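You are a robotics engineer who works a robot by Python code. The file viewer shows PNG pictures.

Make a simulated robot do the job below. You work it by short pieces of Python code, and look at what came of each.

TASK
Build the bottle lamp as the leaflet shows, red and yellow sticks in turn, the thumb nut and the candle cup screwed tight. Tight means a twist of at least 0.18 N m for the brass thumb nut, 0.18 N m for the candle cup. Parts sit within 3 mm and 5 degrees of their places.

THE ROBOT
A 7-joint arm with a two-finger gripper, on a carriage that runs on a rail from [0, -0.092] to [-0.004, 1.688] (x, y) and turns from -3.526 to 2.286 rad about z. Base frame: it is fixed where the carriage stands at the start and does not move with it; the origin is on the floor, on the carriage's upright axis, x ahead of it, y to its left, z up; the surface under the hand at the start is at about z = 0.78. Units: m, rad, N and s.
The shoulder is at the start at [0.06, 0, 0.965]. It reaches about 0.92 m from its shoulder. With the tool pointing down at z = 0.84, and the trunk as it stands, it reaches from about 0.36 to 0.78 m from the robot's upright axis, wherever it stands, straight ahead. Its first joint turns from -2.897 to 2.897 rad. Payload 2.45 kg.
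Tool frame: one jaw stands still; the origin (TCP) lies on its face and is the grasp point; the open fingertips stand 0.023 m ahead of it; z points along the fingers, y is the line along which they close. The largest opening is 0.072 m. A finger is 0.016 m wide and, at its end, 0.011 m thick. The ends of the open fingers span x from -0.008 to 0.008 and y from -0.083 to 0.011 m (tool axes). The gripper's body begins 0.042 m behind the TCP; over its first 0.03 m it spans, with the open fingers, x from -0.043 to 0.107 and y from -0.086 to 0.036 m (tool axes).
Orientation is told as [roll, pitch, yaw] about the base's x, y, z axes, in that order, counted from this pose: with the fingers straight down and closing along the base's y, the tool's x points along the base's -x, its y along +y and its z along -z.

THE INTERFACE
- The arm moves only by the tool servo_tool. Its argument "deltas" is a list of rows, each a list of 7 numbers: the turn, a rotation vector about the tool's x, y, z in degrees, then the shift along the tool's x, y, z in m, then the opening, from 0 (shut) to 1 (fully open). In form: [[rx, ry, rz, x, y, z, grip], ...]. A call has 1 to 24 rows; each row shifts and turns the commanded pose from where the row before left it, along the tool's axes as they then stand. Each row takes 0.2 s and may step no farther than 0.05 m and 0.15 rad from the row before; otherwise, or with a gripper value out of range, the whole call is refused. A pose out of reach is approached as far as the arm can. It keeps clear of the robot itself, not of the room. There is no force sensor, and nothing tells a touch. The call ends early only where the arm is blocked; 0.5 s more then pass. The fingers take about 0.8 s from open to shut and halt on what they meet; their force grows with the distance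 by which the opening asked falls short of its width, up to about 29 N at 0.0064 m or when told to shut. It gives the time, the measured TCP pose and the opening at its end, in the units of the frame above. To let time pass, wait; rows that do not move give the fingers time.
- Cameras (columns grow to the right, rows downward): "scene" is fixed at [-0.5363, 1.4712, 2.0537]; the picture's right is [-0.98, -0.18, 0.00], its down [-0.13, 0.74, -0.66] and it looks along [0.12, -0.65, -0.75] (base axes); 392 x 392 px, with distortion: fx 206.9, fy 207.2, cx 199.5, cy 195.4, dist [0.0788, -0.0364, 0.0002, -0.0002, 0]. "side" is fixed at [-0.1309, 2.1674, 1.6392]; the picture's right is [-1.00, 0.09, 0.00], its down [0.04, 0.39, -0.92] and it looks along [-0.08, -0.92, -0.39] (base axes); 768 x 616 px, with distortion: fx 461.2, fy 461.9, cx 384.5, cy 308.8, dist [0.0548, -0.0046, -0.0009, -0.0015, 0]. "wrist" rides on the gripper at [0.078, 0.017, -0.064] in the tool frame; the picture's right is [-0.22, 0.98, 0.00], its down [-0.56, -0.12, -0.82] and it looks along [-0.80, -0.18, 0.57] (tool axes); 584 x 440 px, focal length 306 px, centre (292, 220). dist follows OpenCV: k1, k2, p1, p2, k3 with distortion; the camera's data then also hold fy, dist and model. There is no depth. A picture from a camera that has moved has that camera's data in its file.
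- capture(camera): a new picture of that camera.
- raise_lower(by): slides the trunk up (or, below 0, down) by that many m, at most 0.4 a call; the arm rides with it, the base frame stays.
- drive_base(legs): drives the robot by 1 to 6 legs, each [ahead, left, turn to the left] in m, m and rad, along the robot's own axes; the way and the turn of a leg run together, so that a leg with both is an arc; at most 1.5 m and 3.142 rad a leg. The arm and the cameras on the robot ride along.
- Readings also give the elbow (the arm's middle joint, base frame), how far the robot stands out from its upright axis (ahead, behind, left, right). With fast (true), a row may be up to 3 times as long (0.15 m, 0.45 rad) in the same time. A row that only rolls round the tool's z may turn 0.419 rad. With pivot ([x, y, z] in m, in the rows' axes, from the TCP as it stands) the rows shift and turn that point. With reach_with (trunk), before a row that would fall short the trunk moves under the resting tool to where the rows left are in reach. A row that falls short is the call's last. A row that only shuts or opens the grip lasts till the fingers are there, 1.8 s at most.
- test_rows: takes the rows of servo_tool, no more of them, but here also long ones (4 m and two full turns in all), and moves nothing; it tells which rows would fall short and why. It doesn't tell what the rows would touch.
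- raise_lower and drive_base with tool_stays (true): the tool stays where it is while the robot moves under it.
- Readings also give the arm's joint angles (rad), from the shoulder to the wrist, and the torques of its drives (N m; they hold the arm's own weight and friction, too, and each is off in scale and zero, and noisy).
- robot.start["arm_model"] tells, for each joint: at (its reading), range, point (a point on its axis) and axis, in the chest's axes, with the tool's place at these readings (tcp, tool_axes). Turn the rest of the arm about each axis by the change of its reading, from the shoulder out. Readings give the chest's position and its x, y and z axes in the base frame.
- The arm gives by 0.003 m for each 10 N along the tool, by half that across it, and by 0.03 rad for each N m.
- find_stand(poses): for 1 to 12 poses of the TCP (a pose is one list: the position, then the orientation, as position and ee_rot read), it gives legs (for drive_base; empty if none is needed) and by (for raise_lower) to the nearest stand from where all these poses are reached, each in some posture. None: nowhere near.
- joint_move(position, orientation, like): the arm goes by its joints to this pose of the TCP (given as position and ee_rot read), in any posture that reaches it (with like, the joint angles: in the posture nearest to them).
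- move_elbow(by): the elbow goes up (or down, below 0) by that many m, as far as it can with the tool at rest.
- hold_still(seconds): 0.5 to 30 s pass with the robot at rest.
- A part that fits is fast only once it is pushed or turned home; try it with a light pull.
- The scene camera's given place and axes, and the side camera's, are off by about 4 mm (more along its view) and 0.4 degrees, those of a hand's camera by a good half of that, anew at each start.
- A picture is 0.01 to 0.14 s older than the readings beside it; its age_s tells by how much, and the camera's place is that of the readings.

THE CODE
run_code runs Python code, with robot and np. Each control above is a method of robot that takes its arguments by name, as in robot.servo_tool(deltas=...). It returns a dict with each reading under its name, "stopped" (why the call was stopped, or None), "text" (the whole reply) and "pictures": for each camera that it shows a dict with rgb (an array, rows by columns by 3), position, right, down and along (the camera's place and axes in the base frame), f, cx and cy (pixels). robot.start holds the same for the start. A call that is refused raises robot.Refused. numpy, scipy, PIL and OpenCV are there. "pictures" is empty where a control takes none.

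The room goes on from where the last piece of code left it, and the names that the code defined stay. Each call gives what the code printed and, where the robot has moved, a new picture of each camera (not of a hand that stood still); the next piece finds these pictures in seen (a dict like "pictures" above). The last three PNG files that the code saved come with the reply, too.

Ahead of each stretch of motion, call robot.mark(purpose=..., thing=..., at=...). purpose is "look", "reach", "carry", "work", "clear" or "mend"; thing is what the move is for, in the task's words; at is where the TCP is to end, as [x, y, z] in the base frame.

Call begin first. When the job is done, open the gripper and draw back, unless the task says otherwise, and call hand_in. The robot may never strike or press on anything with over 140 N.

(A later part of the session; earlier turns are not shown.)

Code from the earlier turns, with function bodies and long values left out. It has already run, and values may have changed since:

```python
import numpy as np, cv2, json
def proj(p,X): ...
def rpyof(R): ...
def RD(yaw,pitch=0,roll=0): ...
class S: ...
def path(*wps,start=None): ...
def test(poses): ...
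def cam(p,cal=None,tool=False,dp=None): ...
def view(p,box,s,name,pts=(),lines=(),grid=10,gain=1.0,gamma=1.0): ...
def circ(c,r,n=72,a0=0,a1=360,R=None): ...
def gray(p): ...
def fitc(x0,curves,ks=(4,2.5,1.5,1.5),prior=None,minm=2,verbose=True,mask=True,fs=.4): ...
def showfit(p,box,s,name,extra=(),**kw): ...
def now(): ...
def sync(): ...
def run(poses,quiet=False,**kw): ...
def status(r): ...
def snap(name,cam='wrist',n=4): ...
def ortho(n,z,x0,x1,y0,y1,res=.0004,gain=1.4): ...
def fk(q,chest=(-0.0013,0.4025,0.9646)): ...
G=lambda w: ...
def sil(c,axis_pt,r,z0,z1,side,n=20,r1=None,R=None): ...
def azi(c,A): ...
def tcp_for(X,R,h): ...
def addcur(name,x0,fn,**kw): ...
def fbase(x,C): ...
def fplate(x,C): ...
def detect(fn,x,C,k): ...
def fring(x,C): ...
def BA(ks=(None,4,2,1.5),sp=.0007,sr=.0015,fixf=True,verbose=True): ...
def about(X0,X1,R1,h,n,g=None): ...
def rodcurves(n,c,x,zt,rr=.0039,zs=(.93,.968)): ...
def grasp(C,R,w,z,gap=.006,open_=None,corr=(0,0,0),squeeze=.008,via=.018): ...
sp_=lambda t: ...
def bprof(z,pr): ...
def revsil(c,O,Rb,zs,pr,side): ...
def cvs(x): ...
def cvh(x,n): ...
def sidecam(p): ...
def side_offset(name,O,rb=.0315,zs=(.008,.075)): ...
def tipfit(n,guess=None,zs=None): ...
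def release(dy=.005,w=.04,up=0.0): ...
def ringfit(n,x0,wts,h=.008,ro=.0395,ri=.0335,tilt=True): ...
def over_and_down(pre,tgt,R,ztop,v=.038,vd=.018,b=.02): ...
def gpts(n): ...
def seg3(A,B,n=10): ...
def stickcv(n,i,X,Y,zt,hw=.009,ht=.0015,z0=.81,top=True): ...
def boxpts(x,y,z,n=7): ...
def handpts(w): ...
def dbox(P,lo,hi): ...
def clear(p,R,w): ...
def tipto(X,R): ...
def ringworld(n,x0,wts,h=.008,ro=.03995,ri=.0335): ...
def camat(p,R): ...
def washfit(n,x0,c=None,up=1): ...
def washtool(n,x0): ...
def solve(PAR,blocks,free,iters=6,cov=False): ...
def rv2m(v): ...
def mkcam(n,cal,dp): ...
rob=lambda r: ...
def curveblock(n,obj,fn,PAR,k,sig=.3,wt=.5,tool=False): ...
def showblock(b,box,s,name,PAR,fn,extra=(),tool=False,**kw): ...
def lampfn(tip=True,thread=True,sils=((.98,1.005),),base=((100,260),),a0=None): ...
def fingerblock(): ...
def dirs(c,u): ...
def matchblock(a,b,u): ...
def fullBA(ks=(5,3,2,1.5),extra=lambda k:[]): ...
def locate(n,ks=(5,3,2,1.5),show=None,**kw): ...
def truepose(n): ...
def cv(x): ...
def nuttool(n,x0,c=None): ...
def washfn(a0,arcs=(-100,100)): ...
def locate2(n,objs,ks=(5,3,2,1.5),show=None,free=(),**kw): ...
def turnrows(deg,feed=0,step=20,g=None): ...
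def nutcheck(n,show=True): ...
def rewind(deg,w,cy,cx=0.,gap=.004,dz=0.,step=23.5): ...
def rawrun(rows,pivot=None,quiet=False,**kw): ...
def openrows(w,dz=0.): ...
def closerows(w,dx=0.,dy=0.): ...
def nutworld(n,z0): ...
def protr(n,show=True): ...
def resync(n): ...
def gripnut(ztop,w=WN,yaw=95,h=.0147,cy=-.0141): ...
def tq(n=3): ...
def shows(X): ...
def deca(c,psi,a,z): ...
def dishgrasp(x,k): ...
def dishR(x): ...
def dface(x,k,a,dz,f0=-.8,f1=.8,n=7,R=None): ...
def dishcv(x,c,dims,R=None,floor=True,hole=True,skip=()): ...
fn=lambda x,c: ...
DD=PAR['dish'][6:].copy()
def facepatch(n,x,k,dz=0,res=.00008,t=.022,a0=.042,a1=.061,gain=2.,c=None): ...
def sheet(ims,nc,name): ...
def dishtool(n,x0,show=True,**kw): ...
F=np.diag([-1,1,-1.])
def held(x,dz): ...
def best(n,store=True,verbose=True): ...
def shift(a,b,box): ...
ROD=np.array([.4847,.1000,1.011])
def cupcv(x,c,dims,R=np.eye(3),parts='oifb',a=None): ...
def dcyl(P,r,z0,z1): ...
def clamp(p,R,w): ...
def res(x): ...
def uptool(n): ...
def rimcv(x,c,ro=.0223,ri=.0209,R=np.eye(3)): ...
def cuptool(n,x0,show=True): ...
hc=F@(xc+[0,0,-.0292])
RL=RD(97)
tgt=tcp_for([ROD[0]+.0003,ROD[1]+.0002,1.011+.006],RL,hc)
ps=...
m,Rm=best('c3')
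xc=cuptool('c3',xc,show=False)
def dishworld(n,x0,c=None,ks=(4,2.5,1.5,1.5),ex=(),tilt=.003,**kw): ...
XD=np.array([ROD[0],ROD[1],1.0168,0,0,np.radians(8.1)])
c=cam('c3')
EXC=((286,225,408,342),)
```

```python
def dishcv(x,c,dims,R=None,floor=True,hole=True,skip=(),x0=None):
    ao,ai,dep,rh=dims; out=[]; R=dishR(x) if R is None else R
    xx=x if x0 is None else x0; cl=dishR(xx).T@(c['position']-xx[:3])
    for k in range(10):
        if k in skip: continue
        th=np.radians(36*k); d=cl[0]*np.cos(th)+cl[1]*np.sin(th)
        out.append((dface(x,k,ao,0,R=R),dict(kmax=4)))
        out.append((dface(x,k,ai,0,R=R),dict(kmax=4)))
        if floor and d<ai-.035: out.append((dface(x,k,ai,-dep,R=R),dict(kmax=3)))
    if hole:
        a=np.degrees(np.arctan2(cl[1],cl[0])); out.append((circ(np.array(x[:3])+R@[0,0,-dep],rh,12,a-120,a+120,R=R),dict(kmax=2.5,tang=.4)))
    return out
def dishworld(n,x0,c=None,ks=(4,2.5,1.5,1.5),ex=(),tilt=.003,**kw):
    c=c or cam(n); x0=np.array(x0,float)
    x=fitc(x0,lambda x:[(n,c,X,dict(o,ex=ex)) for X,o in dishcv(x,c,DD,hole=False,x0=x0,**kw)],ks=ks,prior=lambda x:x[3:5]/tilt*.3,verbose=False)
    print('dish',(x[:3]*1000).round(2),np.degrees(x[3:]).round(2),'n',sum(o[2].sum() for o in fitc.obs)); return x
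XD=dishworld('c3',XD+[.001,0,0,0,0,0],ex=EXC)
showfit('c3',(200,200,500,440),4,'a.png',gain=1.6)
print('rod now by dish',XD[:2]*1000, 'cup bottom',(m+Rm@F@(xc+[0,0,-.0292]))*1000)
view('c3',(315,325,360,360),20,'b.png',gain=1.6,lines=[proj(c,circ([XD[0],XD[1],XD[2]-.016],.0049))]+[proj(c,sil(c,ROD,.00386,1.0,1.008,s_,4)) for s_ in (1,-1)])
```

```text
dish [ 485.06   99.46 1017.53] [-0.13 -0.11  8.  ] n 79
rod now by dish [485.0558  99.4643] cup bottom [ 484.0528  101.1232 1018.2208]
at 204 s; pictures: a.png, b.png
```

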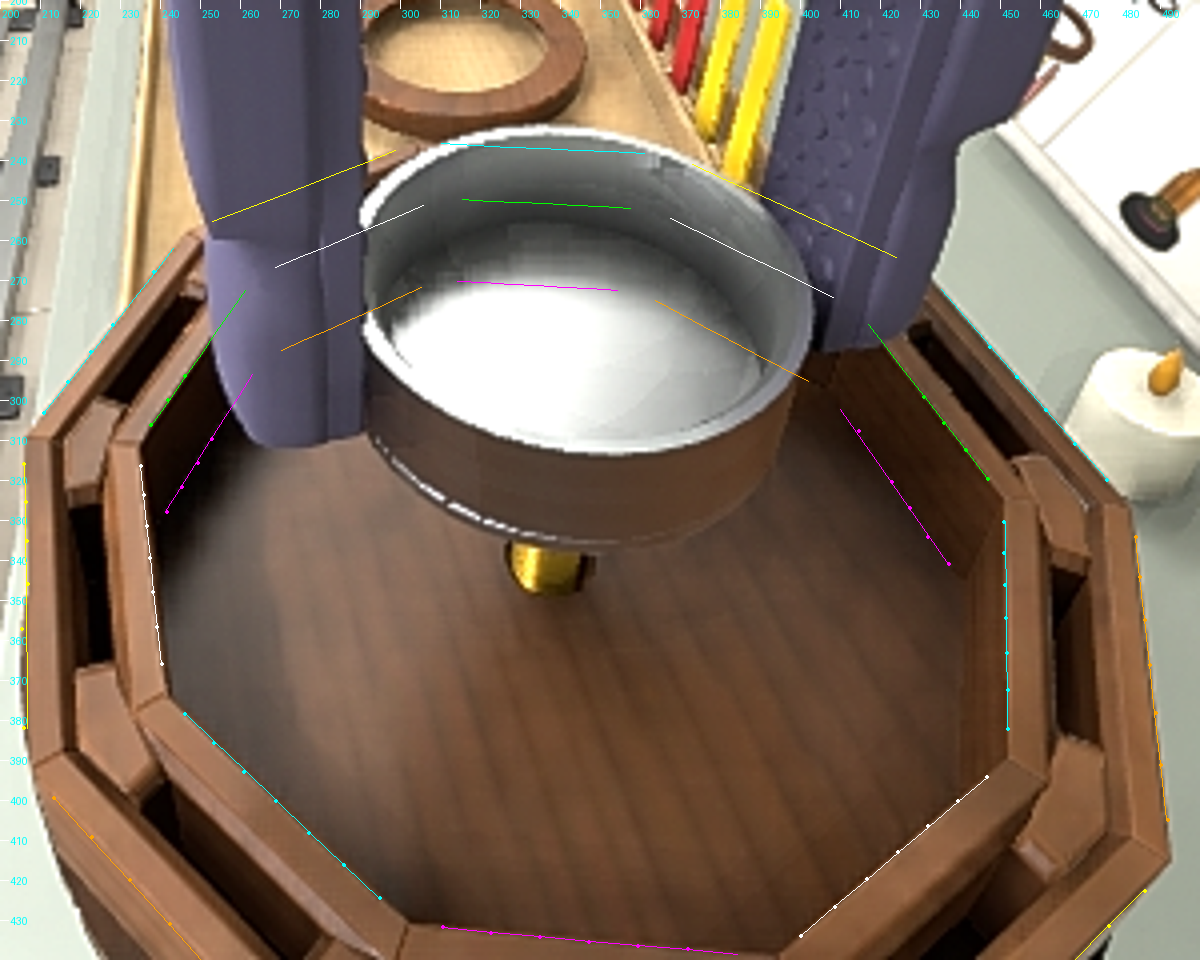

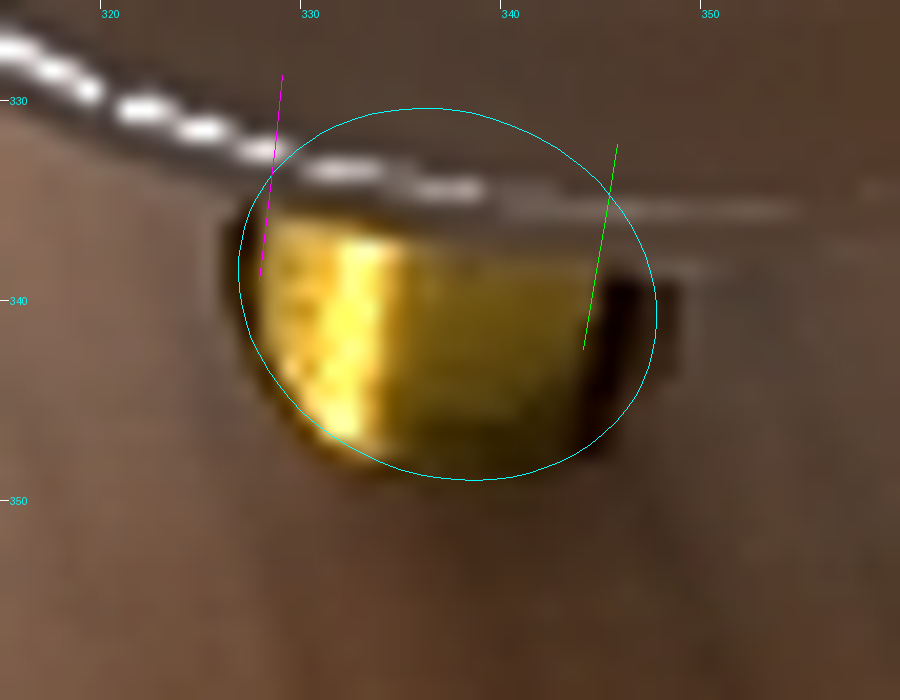

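```python
d=np.array([.0005,-.0010,0])
ps=path(dict(p=S.p+d+[0,0,-.004],n=1),dict(p=S.p+d+[0,0,-.0105],n=2))
r=run(ps); snap('c4'); m,Rm=best('c4')
xc=cuptool('c4',xc,show=False); XD=dishworld('c4',XD,ex=EXC)
print('cup bottom - dish floor centre',(m+Rm@F@(xc+[0,0,-.0292])-XD[:3]+[0,0,.016])*1000)
```

```text
t 204.9 stop None p [0.4637 0.0955 1.051 ] rpy [-0.16 -0.02 96.75] w 0.0445 | err [-0.  -0.1  1. ] [ 0.04 -0.16 -0.25] | vs accumulated [-0.  -0.1  1. ] [ 0.04 -0.16 -0.25]
   q [0.335, 0.431, -0.454, 1.566, -0.201, 1.407, -2.916] tau [1.03, -17.2, -1.12, -6.94, 0.07, -0.2, -0.04] chest z 0.9644
sources-mean [[0.7, 0.7, -0.9], [-0.2, -0.4, 0.5], [-0.6, -0.4, 0.5]] best [0.4631 0.0949 1.0519] err [-0.7 -0.8  1.9] [ 0.02 -0.14 -0.23]
fit [  0.69 -21.91 -14.02] sd [0.09 0.07 0.11] n [21, 20, 16] med 0.23
dish [ 485.07   98.68 1017.59] [-0.14 -0.07  8.02] n 87
cup bottom - dish floor centre [-0.1975 -0.5314  7.1282]
at 205 s; pictures: scene, wrist, side
```

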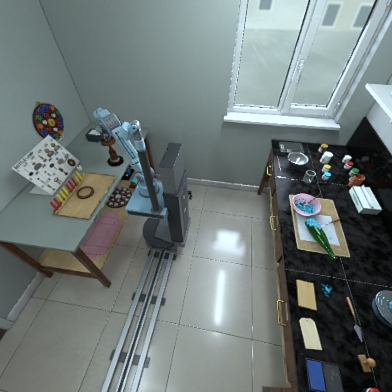

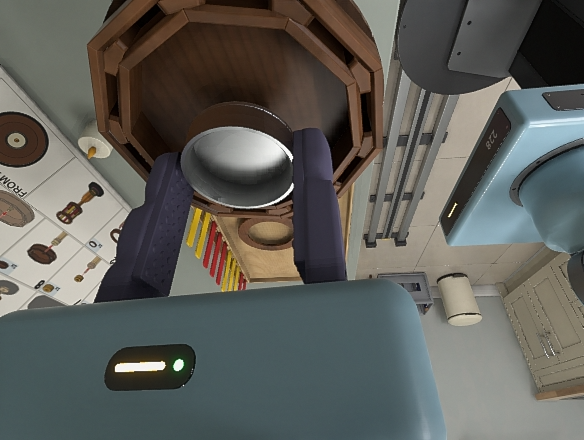

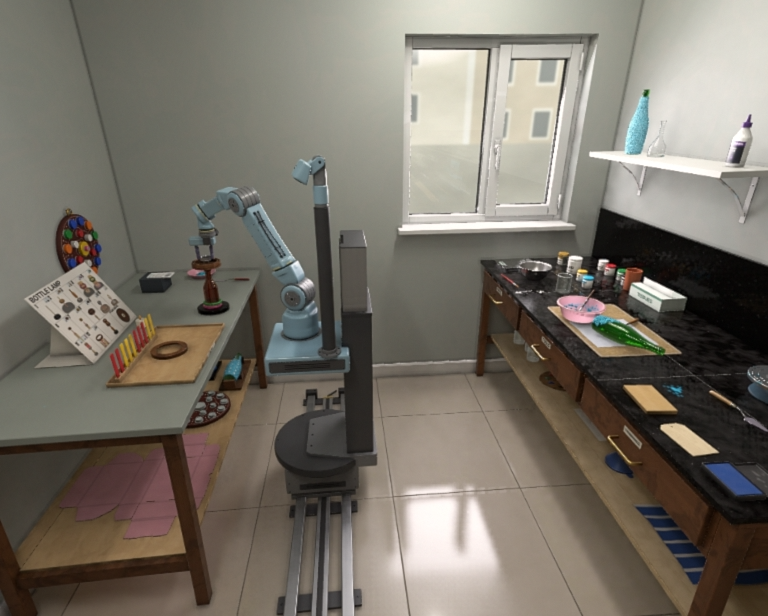

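```python
ps=path(dict(p=S.p+[0,.0003,-.0048],n=2))
r=run(ps); snap('c5'); m,Rm=best('c5')
def cupgap(n,show=False):
    global xc,XD
    m,Rm=truepose(n); xc=cuptool(n,xc,show=False); XD=dishworld(n,XD,ex=EXC)
    if show: showfit(n,(180,180,520,440),3.5,'a.png',gain=1.6)
    g=(m+Rm@F@(xc+[0,0,-.0292])-XD[:3]+[0,0,.016])*1000; print('cup bottom - dish floor centre',g.round(2)); return g
cupgap('c5',True)
```

```text
t 205.5 stop None p [0.464  0.0963 1.0468] rpy [-0.12 -0.1  96.84] w 0.0445 | err [0.2 0.4 1.6] [ 0.12 -0.11 -0.16] | vs accumulated [0.2 0.4 1.6] [ 0.12 -0.11 -0.16]
   q [0.333, 0.435, -0.452, 1.576, -0.194, 1.391, -2.911] tau [1.77, -16.43, -1.18, -6.54, -0.06, -0.09, -0.02] chest z 0.9643
sources-mean [[0.7, 0.5, -0.5], [-0.8, -0.3, 0.6], [0.1, -0.2, -0.1]] best [0.4633 0.0959 1.0473] err [-0.5 -0.1  2.2] [ 0.06 -0.07 -0.16]
fit [  0.69 -21.86 -14.  ] sd [0.09 0.06 0.1 ] n [21, 21, 15] med 0.19
dish [ 485.4    99.02 1017.75] [-0.05  0.    8.15] n 84
cup bottom - dish floor centre [-0.46  0.2   2.39]
at 206 s; pictures: scene, wrist, side, a.png
```

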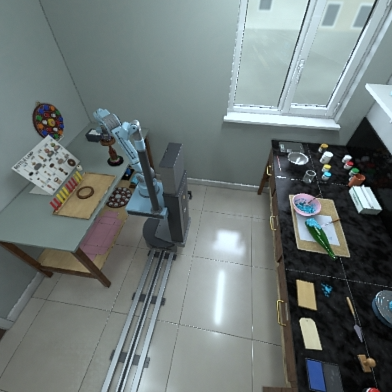

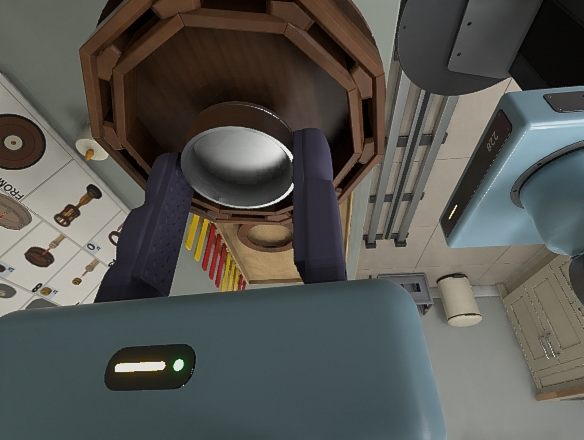

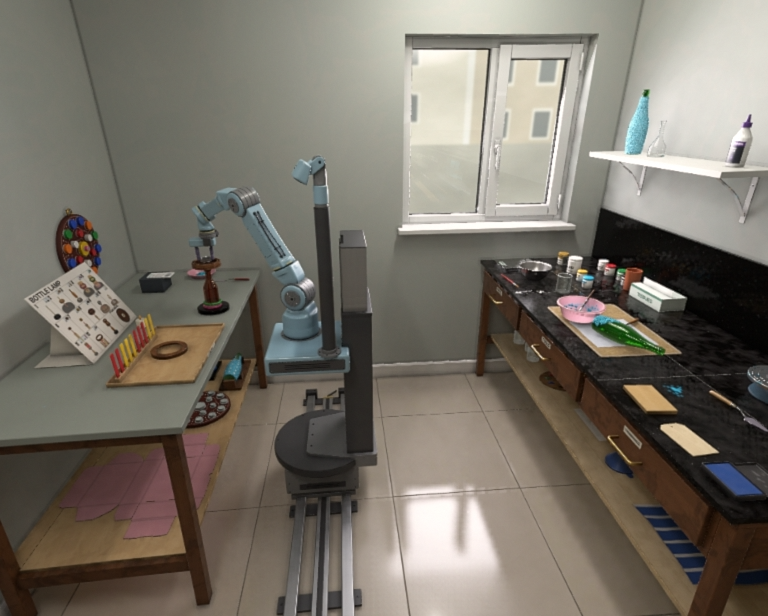

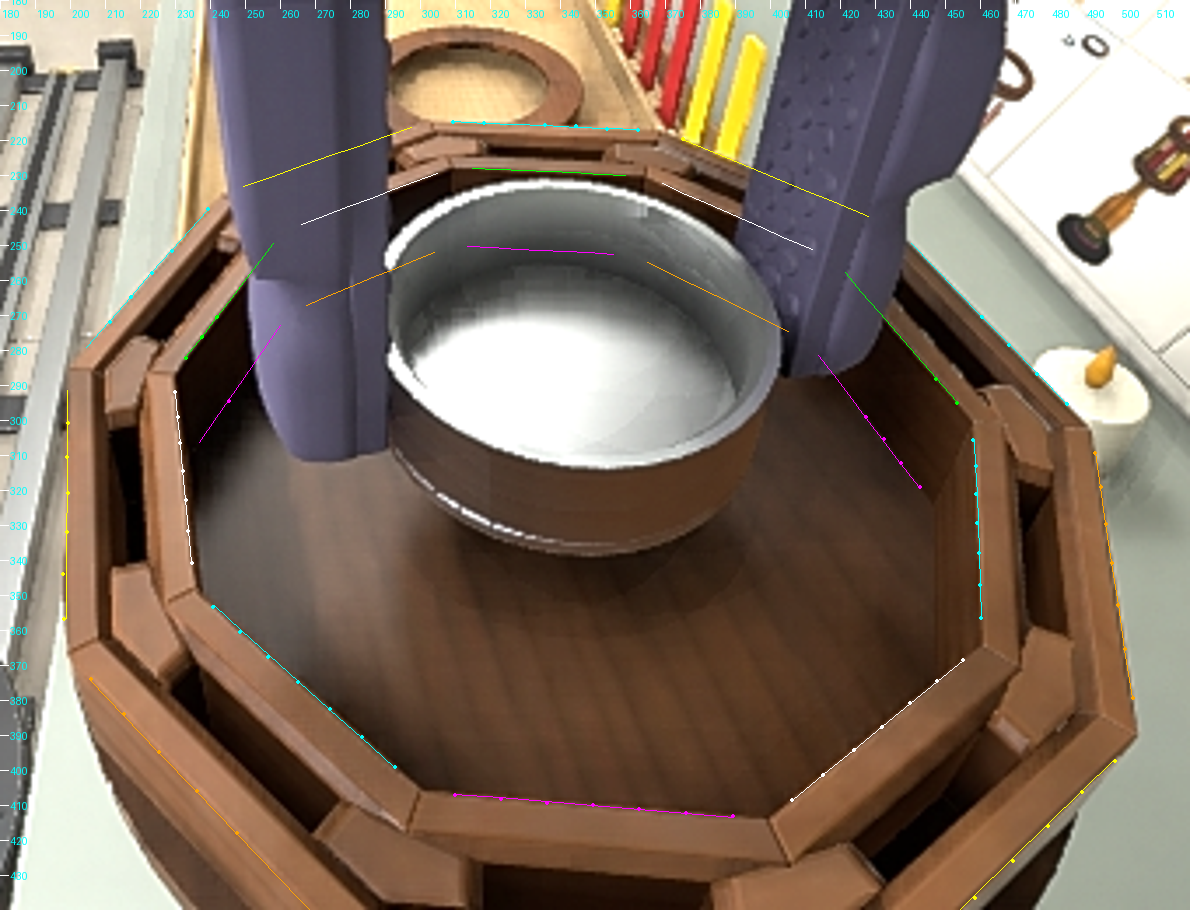

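```python
robot.mark(purpose="work",thing="candle cup",at=[float(v) for v in S.p-[0,0,.002]])
r=run(path(dict(p=S.p+[0.0002,0,-.0015],n=1))); snap('c6'); m,Rm=best('c6'); cupgap('c6')
```

```text
t 205.9 stop None p [0.464  0.0964 1.0468] rpy [-0.13 -0.14 96.86] w 0.0445 | err [-0.   0.4  3.2] [ 0.15 -0.11 -0.14] | vs accumulated [-0.   0.4  3.2] [ 0.15 -0.11 -0.14]
   q [0.335, 0.435, -0.452, 1.576, -0.194, 1.393, -2.913] tau [1.79, -15.94, -1.55, -6.78, -0.11, -0.33, -0.05] chest z 0.9644
sources-mean [[0.9, 0.6, -0.5], [-0.6, -0.2, 0.6], [-0.4, -0.6, -0.1]] best [0.4631 0.0958 1.0473] err [-0.9 -0.2  3.7] [ 0.1  -0.06 -0.16]
fit [  0.71 -21.85 -14.  ] sd [0.09 0.06 0.1 ] n [21, 19, 16] med 0.2
dish [ 485.18   98.94 1017.76] [-0.02 -0.02  8.11] n 85
cup bottom - dish floor centre [-0.47  0.2   2.38]
at 206 s; pictures: scene, wrist, side
```

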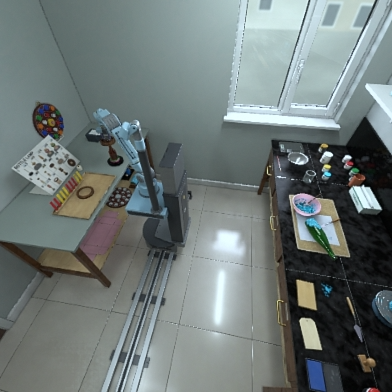

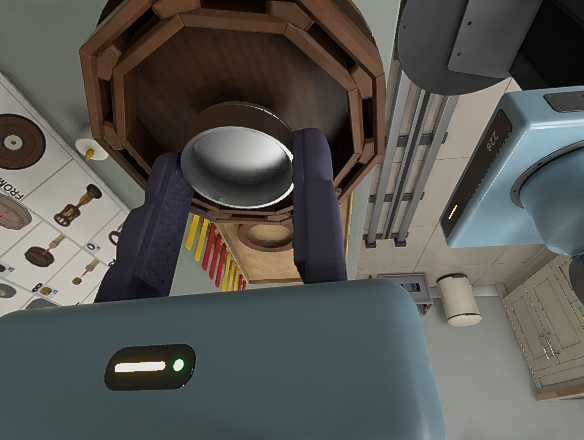

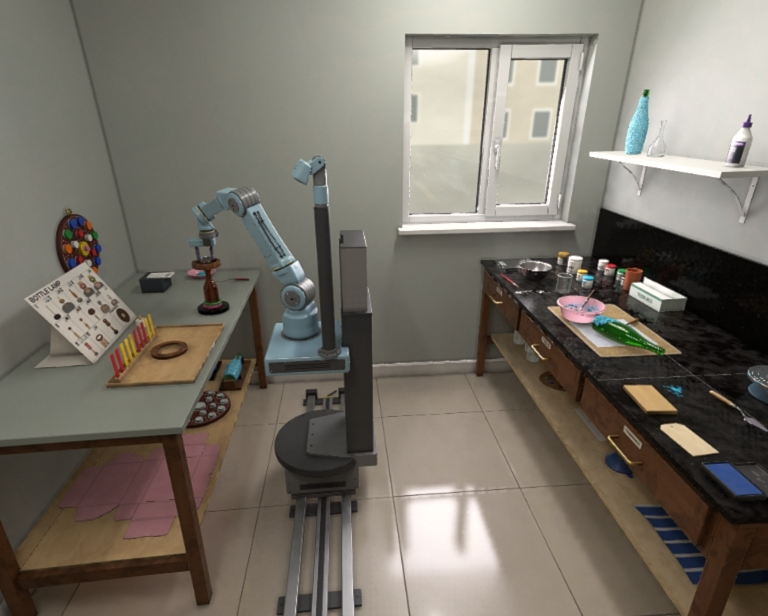

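```python
PVC=[-.0004,-.0219,.02]
r=rawrun(turnrows(180,.0002,8.4),PVC); snap('c7'); best('c7'); g=cupgap('c7')
if abs(r['joint torques'][6])<.2 and g[2]>1.0:
    r=rawrun(turnrows(177,.0005,8.4),PVC); snap('c8'); best('c8'); g=cupgap('c8',True)
```

```text
t 210.8 stop None p [0.5063 0.1044 1.0468] rpy [ -0.1    0.06 -82.85] w 0.0445 | err [-1.1  2.3  3.3] [0.04 0.11 0.15] | vs accumulated [-1.1  2.3  3.3] [0.04 0.11 0.15]
   q [-0.08, 0.778, -1.236, 1.449, 0.208, 1.717, -0.241] tau [3.9, -17.38, -6.45, -3.44, -0.9, -0.86, -0.12] chest z 0.9665
sources-mean [[-0.7, 1.1, 0.3], [0.9, -0.3, 0.3], [-0.2, -1.0, -0.8]] best [0.5069 0.1033 1.0465] err [-0.4  1.2  3. ] [0.03 0.09 0.12]
fit [  0.78 -21.98 -14.06] sd [0.09 0.06 0.11] n [19, 20, 15] med 0.18
dish [ 485.88  100.01 1017.58] [ 0.15 -0.1   7.75] n 87
cup bottom - dish floor centre [-0.72 -0.19  1.65]
t 215.6 stop None p [0.4645 0.0968 1.0463] rpy [-0.24 -0.09 99.74] w 0.0445 | err [0.3 2.  3.4] [ 0.13 -0.22 -0.26] | vs accumulated [0.3 2.  3.4] [ 0.13 -0.22 -0.26]
   q [-0.079, 1.248, -1.93, 1.58, 0.276, 2.461, 1.967] tau [1.13, -21.36, -7.88, -1.55, -0.12, 0.0, -0.02] chest z 0.9656
sources-mean [[0.4, 1.4, 0.7], [-0.1, -0.8, 0.2], [-0.4, -0.8, -1.2]] best [0.4641 0.0954 1.0456] err [-0.1  0.5  2.6] [ 0.11 -0.28 -0.18]
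fit [  0.75 -21.89 -13.95] sd [0.09 0.08 0.1 ] n [20, 15, 13] med 0.19
dish [ 486.13   99.61 1017.42] [-0.11 -0.03  7.73] n 80
cup bottom - dish floor centre [-0.37  0.33  1.11]
at 216 s; pictures: scene, wrist, side, a.png
```

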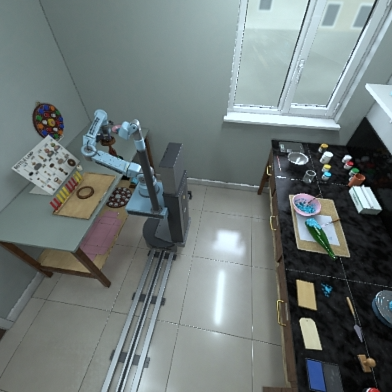

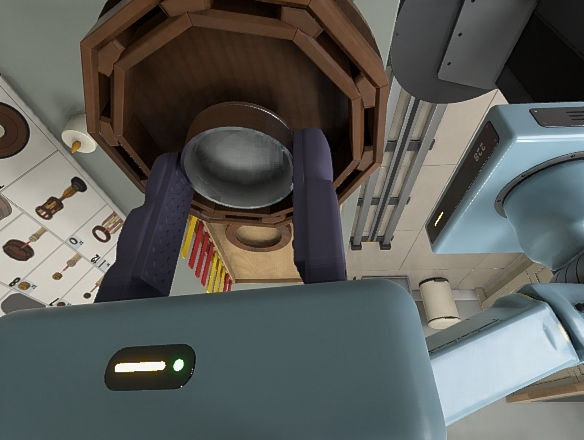

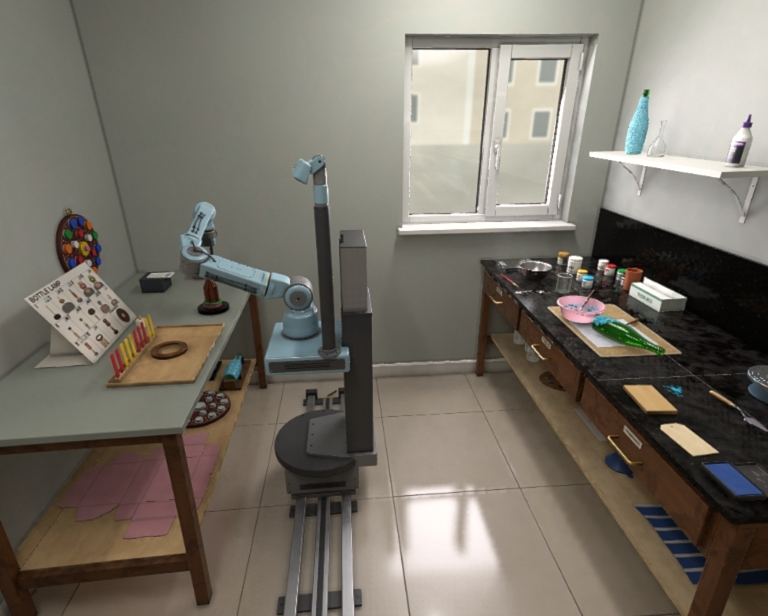

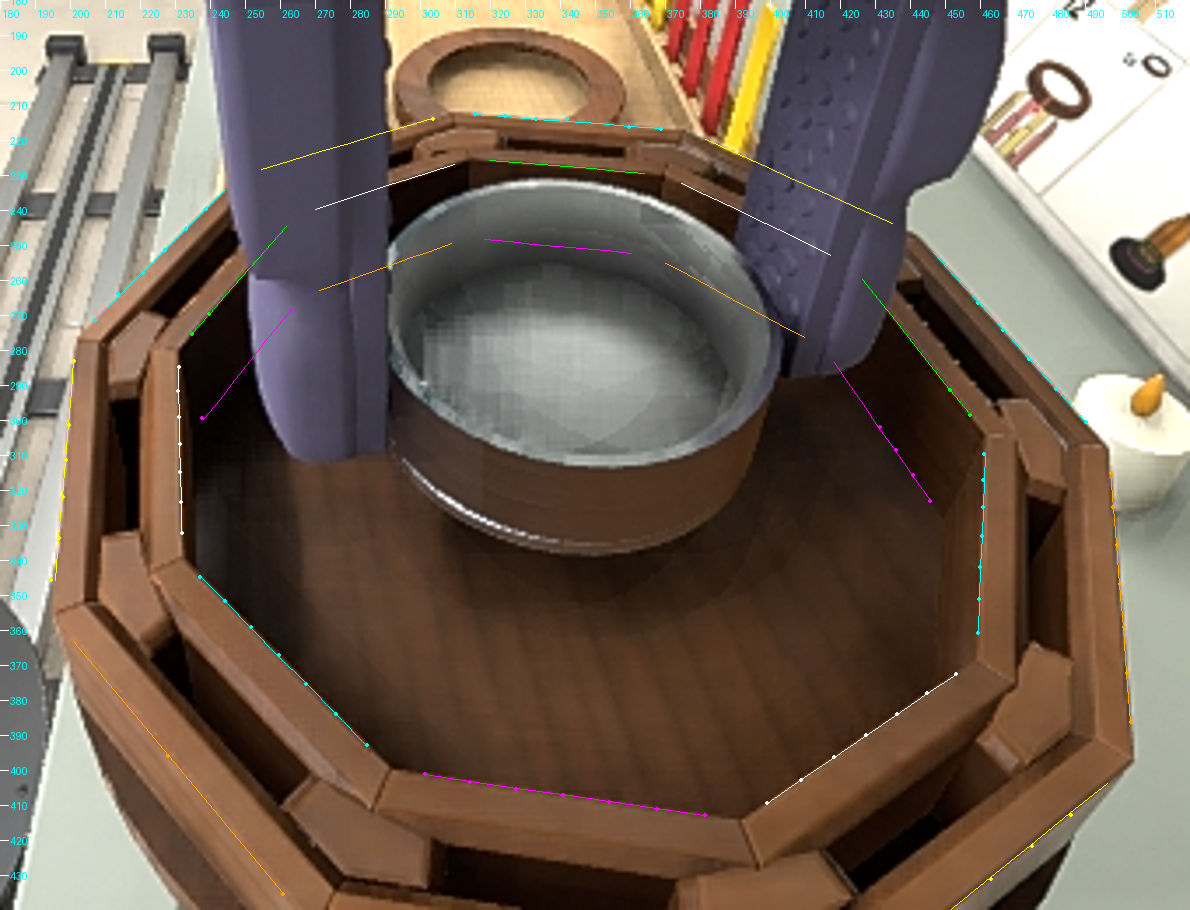

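```python
print(S.last["joints allow a turn about the tool's z of"],S.last['elbow'],S.last['stands out'])
print(robot.test_rows(deltas=turnrows(55,.0001,8.4),pivot=PVC)['text'])
```

```text
[1.396, -6.283] [0.442, 0.3946, 1.1066] [0.545, 0.228, 1.495, 0.705]
every row is in reach
at 216 s; pictures: scene, wrist, side
```

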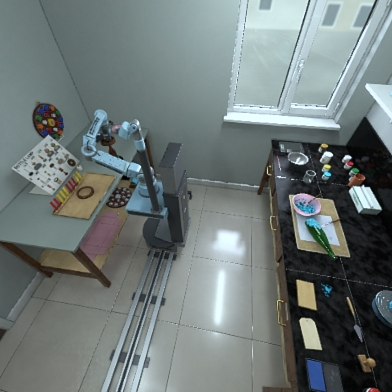

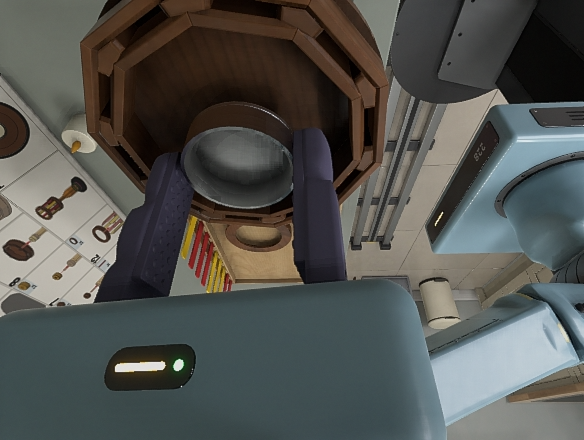

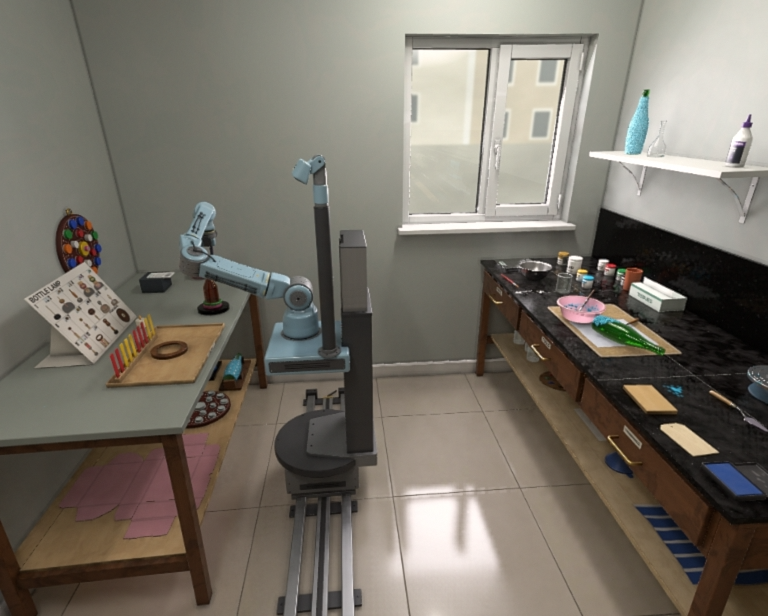

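```python
r=rawrun(turnrows(50,0,8.4),PVC)
if abs(r['joint torques'][6])<.2 and not r['stopped']:
    r=rawrun(openrows(.0445,-.002),quiet=True); print(r['gripper_width'])
    r=rawrun(turnrows(-405,0,15.5),[-.0004,-.0279,.02],fast=True)
    snap('c9'); m,Rm=best('c9')
    XD=dishworld('c9',XD,ex=((295,220,425,345),))
    c=uptool('c9'); x0=F@(Rm.T@(XD[:3]+[-.0004,0,.0132+.001]-m)); print(x0)
    xc=fitc(x0,lambda x:[('c9',c,X,o) for X,o in rimcv(x,c)],ks=(1.5,1.5,1.5,1)); showfit('c9',(280,205,450,350),6,'a.png',gain=1.6)
    print('cup bottom - floor',(m+Rm@F@(xc+[0,0,-.0292])-XD[:3]+[0,0,.016])*1000)
```

```text
t 217.4 stop None p [0.4683 0.1141 1.0461] rpy [-0.09 -0.14 49.88] w 0.0445 | err [-0.3  1.2  3.2] [ 0.05 -0.16 -0.12] | vs accumulated [-0.3  1.2  3.2] [ 0.05 -0.16 -0.12]
   q [-0.091, 1.321, -2.028, 1.606, 0.155, 2.674, 2.649] tau [3.02, -21.6, -7.64, -1.11, -0.02, -0.23, 0.02] chest z 0.9651
0.0578
t 224.8 stop None p [0.458  0.0971 1.0456] rpy [ 0.06  0.07 94.89] w 0.0578 | err [0.1 0.9 0.6] [-0.07  0.05 -0.11] | vs accumulated [0.1 0.9 0.6] [-0.07  0.05 -0.11]
   q [0.52, 0.401, -0.19, 1.593, -0.307, 1.365, -2.77] tau [1.14, -19.61, -0.31, -7.87, -0.06, 0.0, -0.04] chest z 0.9653
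sources-mean [[-0.2, 1.3, -0.2], [0.4, -1.0, -0.4], [-0.3, -0.4, 0.7]] best [0.4582 0.0957 1.0458] err [ 0.3 -0.5  0.8] [-0.05  0.06 -0.1 ]
dish [ 485.49   99.3  1017.01] [-0.07 -0.15  7.87] n 79
[ 0.0013 -0.0271 -0.0145]
fit [  1.32 -27.05 -14.41] sd [0.11 0.08 0.11] n [21, 19, 15] med 0.2
cup bottom - floor [-0.505   0.032   1.1289]
at 225 s; pictures: scene, wrist, side, a.png
```

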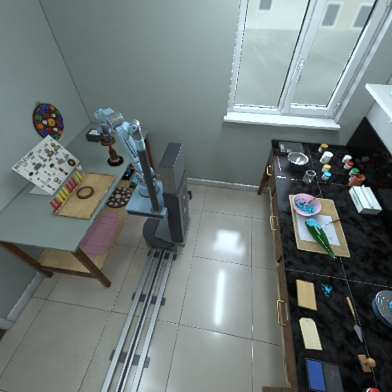

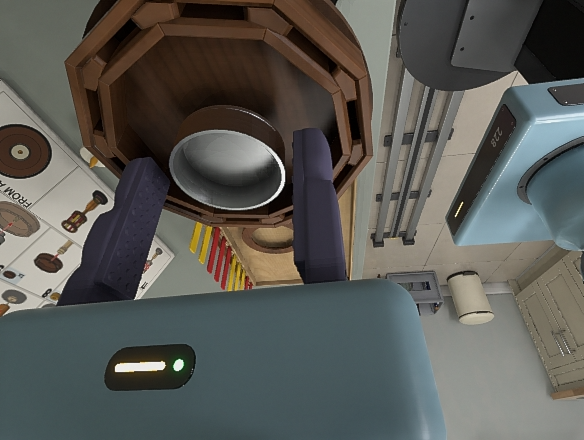

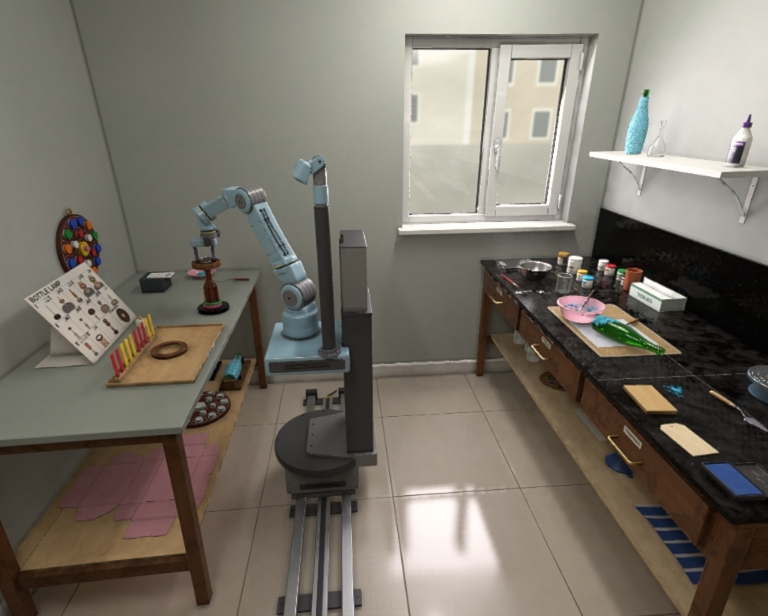

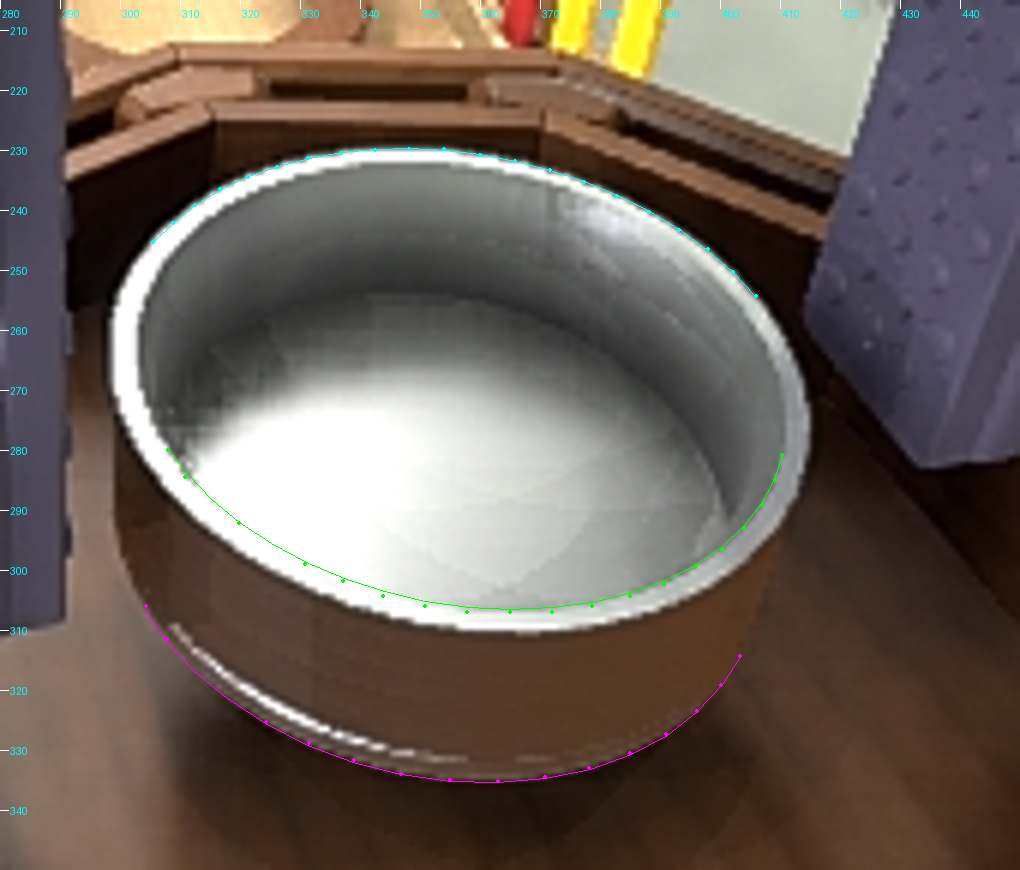

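```python
rows=closerows(.0446,dx=-.0006,dy=.0011); rows[0][5]=.001
r=rawrun(rows); print(S.g*.072)
turned=0
if .042<r['gripper_width']<.047:
    r=rawrun(turnrows(100,.0003,8.4),PVC); turned=100
    while turned<400 and not r['stopped']:
        if r['joint torques'][6]>.13:
            v=tq(2); print(v)
            if np.mean(v[1:])>.1: break
        r=rawrun([[0,0,8.3,0,0,.000029,S.g]]*5,PVC,quiet=True); turned+=41.5; print(turned,r['joint torques'],r['position'])
    status(r); snap('c10'); best('c10'); xc=np.array([.0007,-.0219,-.013]); cupgap('c10',True)
```

```text
t 225.9 stop None p [0.4633 0.0984 1.045 ] rpy [ 0.06  0.05 94.98] w 0.0437 | err [0.6 1.2 1.1] [-0.05  0.06 -0.02] | vs accumulated [0.6 1.2 1.1] [-0.05  0.06 -0.02]
   q [0.517, 0.41, -0.187, 1.581, -0.307, 1.367, -2.765] tau [1.47, -19.5, -1.21, -6.68, -0.36, 0.27, -0.02] chest z 0.9653
0.0356
t 228.9 stop None p [0.4854 0.1207 1.045 ] rpy [ 0.19 -0.12 -5.15] w 0.0437 | err [-0.6 -0.7  1.4] [ 0.18 -0.14 -0.15] | vs accumulated [-0.6 -0.7  1.4] [ 0.18 -0.14 -0.15]
   q [0.166, 0.471, -0.613, 1.567, -0.115, 1.412, -1.148] tau [2.69, -18.05, -3.33, -6.96, -0.67, -0.25, 0.0] chest z 0.9645
141.5 [2.03, -18.91, -4.98, -7.83, -0.58, -0.38, -0.05] [0.4996, 0.1137, 1.0453]
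183.0 [2.06, -19.79, -5.95, -5.53, -0.87, -0.53, 0.0] [0.5061, 0.1001, 1.0461]
224.5 [3.61, -20.85, -7.2, -5.53, -1.01, -0.23, -0.12] [0.5021, 0.0861, 1.0446]
266.0 [2.04, -21.26, -8.12, -4.23, -0.61, -0.33, -0.04] [0.4878, 0.0764, 1.0451]
307.5 [2.67, -22.47, -8.53, -4.03, -0.57, 0.01, -0.08] [0.4742, 0.0806, 1.0438]
349.0 [1.1, -23.02, -9.71, -2.01, -0.31, 0.15, -0.11] [0.4631, 0.092, 1.0449]
390.5 [1.19, -23.25, -9.49, -0.91, -0.53, -0.2, -0.02] [0.4647, 0.1067, 1.0427]
432.0 [-0.84, -25.77, -9.69, -0.88, -0.15, 0.07, -0.08] [0.4748, 0.1177, 1.0441]
t 240.5 stop None p [0.4758 0.1173 1.0435] rpy [ 0.16 -0.14 22.95] w 0.0437 | err [ 0.3 -2.2  1.1] [ 0.2  -0.06 -0.05] | vs accumulated [ 0.3 -2.2  1.1] [ 0.2  -0.06 -0.05]
   q [-0.084, 1.36, -2.07, 1.597, 0.047, 2.838, 2.981] tau [-0.84, -25.77, -9.69, -0.88, -0.15, 0.07, -0.08] chest z 0.9646
sources-mean [[0.7, -0.4, -0.5], [-0.3, -0.0, 0.0], [-0.5, 0.6, 0.6]] best [0.4751 0.1177 1.0441] err [-0.5 -1.8  1.6] [ 0.21 -0.14 -0.06]
fit [  1.04 -21.4  -13.9 ] sd [0.09 0.06 0.11] n [15, 18, 17] med 0.17
dish [ 484.8    98.56 1017.36] [-0.05  0.13  7.25] n 94
cup bottom - dish floor centre [-0.29  0.04 -0.44]
at 241 s; pictures: scene, wrist, side, a.png
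```

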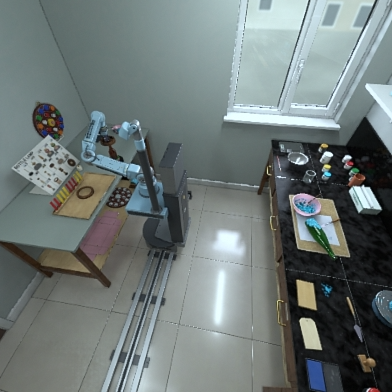

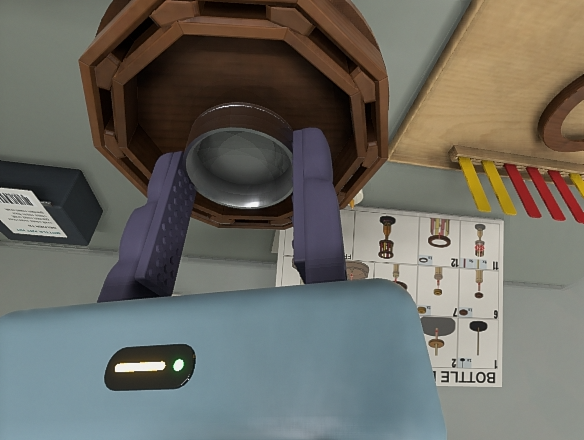

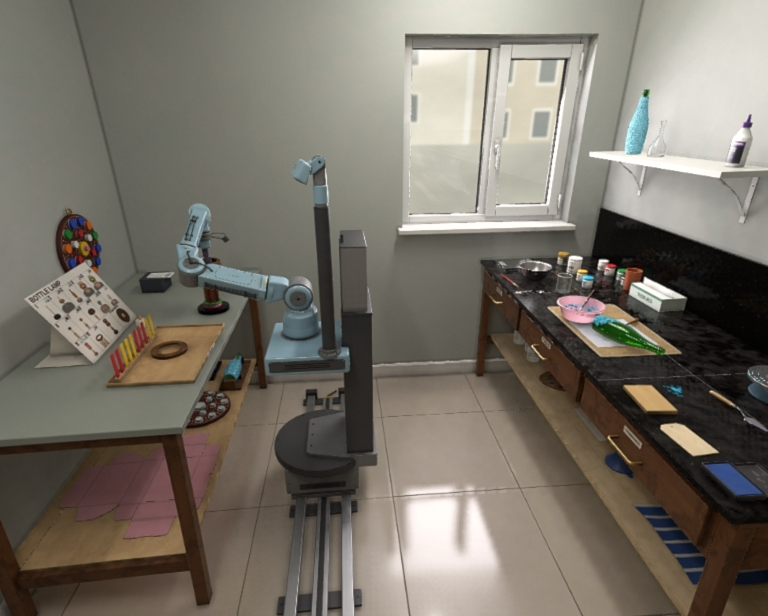

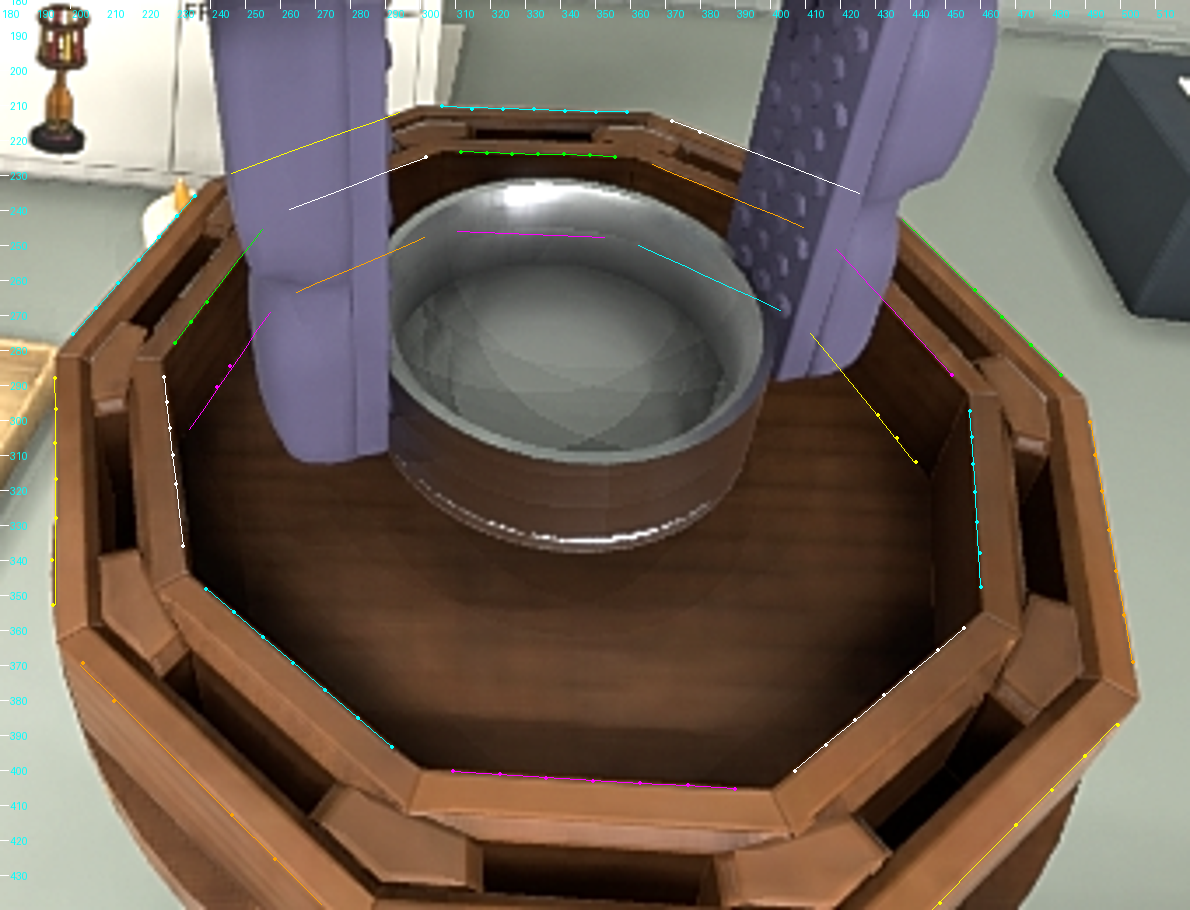

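```python
r=rawrun(openrows(.0445,-.0008),quiet=True); print(r['gripper_width'])
r=rawrun(turnrows(-432,0,15.5),[-.0004,-.0276,.02],fast=True)
snap('c11'); m,Rm=best('c11')
XD=dishworld('c11',XD,ex=((295,220,425,345),))
c=uptool('c11'); x0=F@(Rm.T@(XD[:3]+[-.0004,0,.0132-.0004]-m)); print(x0)
xc=fitc(x0,lambda x:[('c11',c,X,o) for X,o in rimcv(x,c)],ks=(1.5,1.5,1.5,1)); showfit('c11',(280,205,450,350),6,'a.png',gain=1.6)
print('cup bottom - floor',(m+Rm@F@(xc+[0,0,-.0292])-XD[:3]+[0,0,.016])*1000)
```

```text
0.0578
t 249.0 stop None p [0.4566 0.0984 1.0465] rpy [ 0.07 -0.13 95.15] w 0.0578 | err [-0.3  1.3  3.2] [0.12 0.08 0.15] | vs accumulated [-0.3  1.3  3.2] [0.12 0.08 0.15]
   q [0.52, 0.398, -0.194, 1.599, -0.304, 1.365, -2.779] tau [0.99, -18.27, 0.07, -7.82, -0.01, 0.0, -0.09] chest z 0.9651
sources-mean [[0.6, 1.7, -0.1], [-0.2, -0.7, 0.4], [-0.5, -1.2, -0.4]] best [0.456  0.0967 1.0466] err [-0.9 -0.3  3.3] [0.12 0.11 0.16]
dish [ 485.26   98.54 1017.57] [-0.04 -0.03  7.28] n 80
[-0.0008 -0.0289 -0.0162]
fit [ -0.65 -29.   -16.19] sd [0.09 0.07 0.1 ] n [21, 17, 16] med 0.17
cup bottom - floor [-0.3765  0.2164 -0.4333]
at 249 s; pictures: scene, wrist, side, a.png
```

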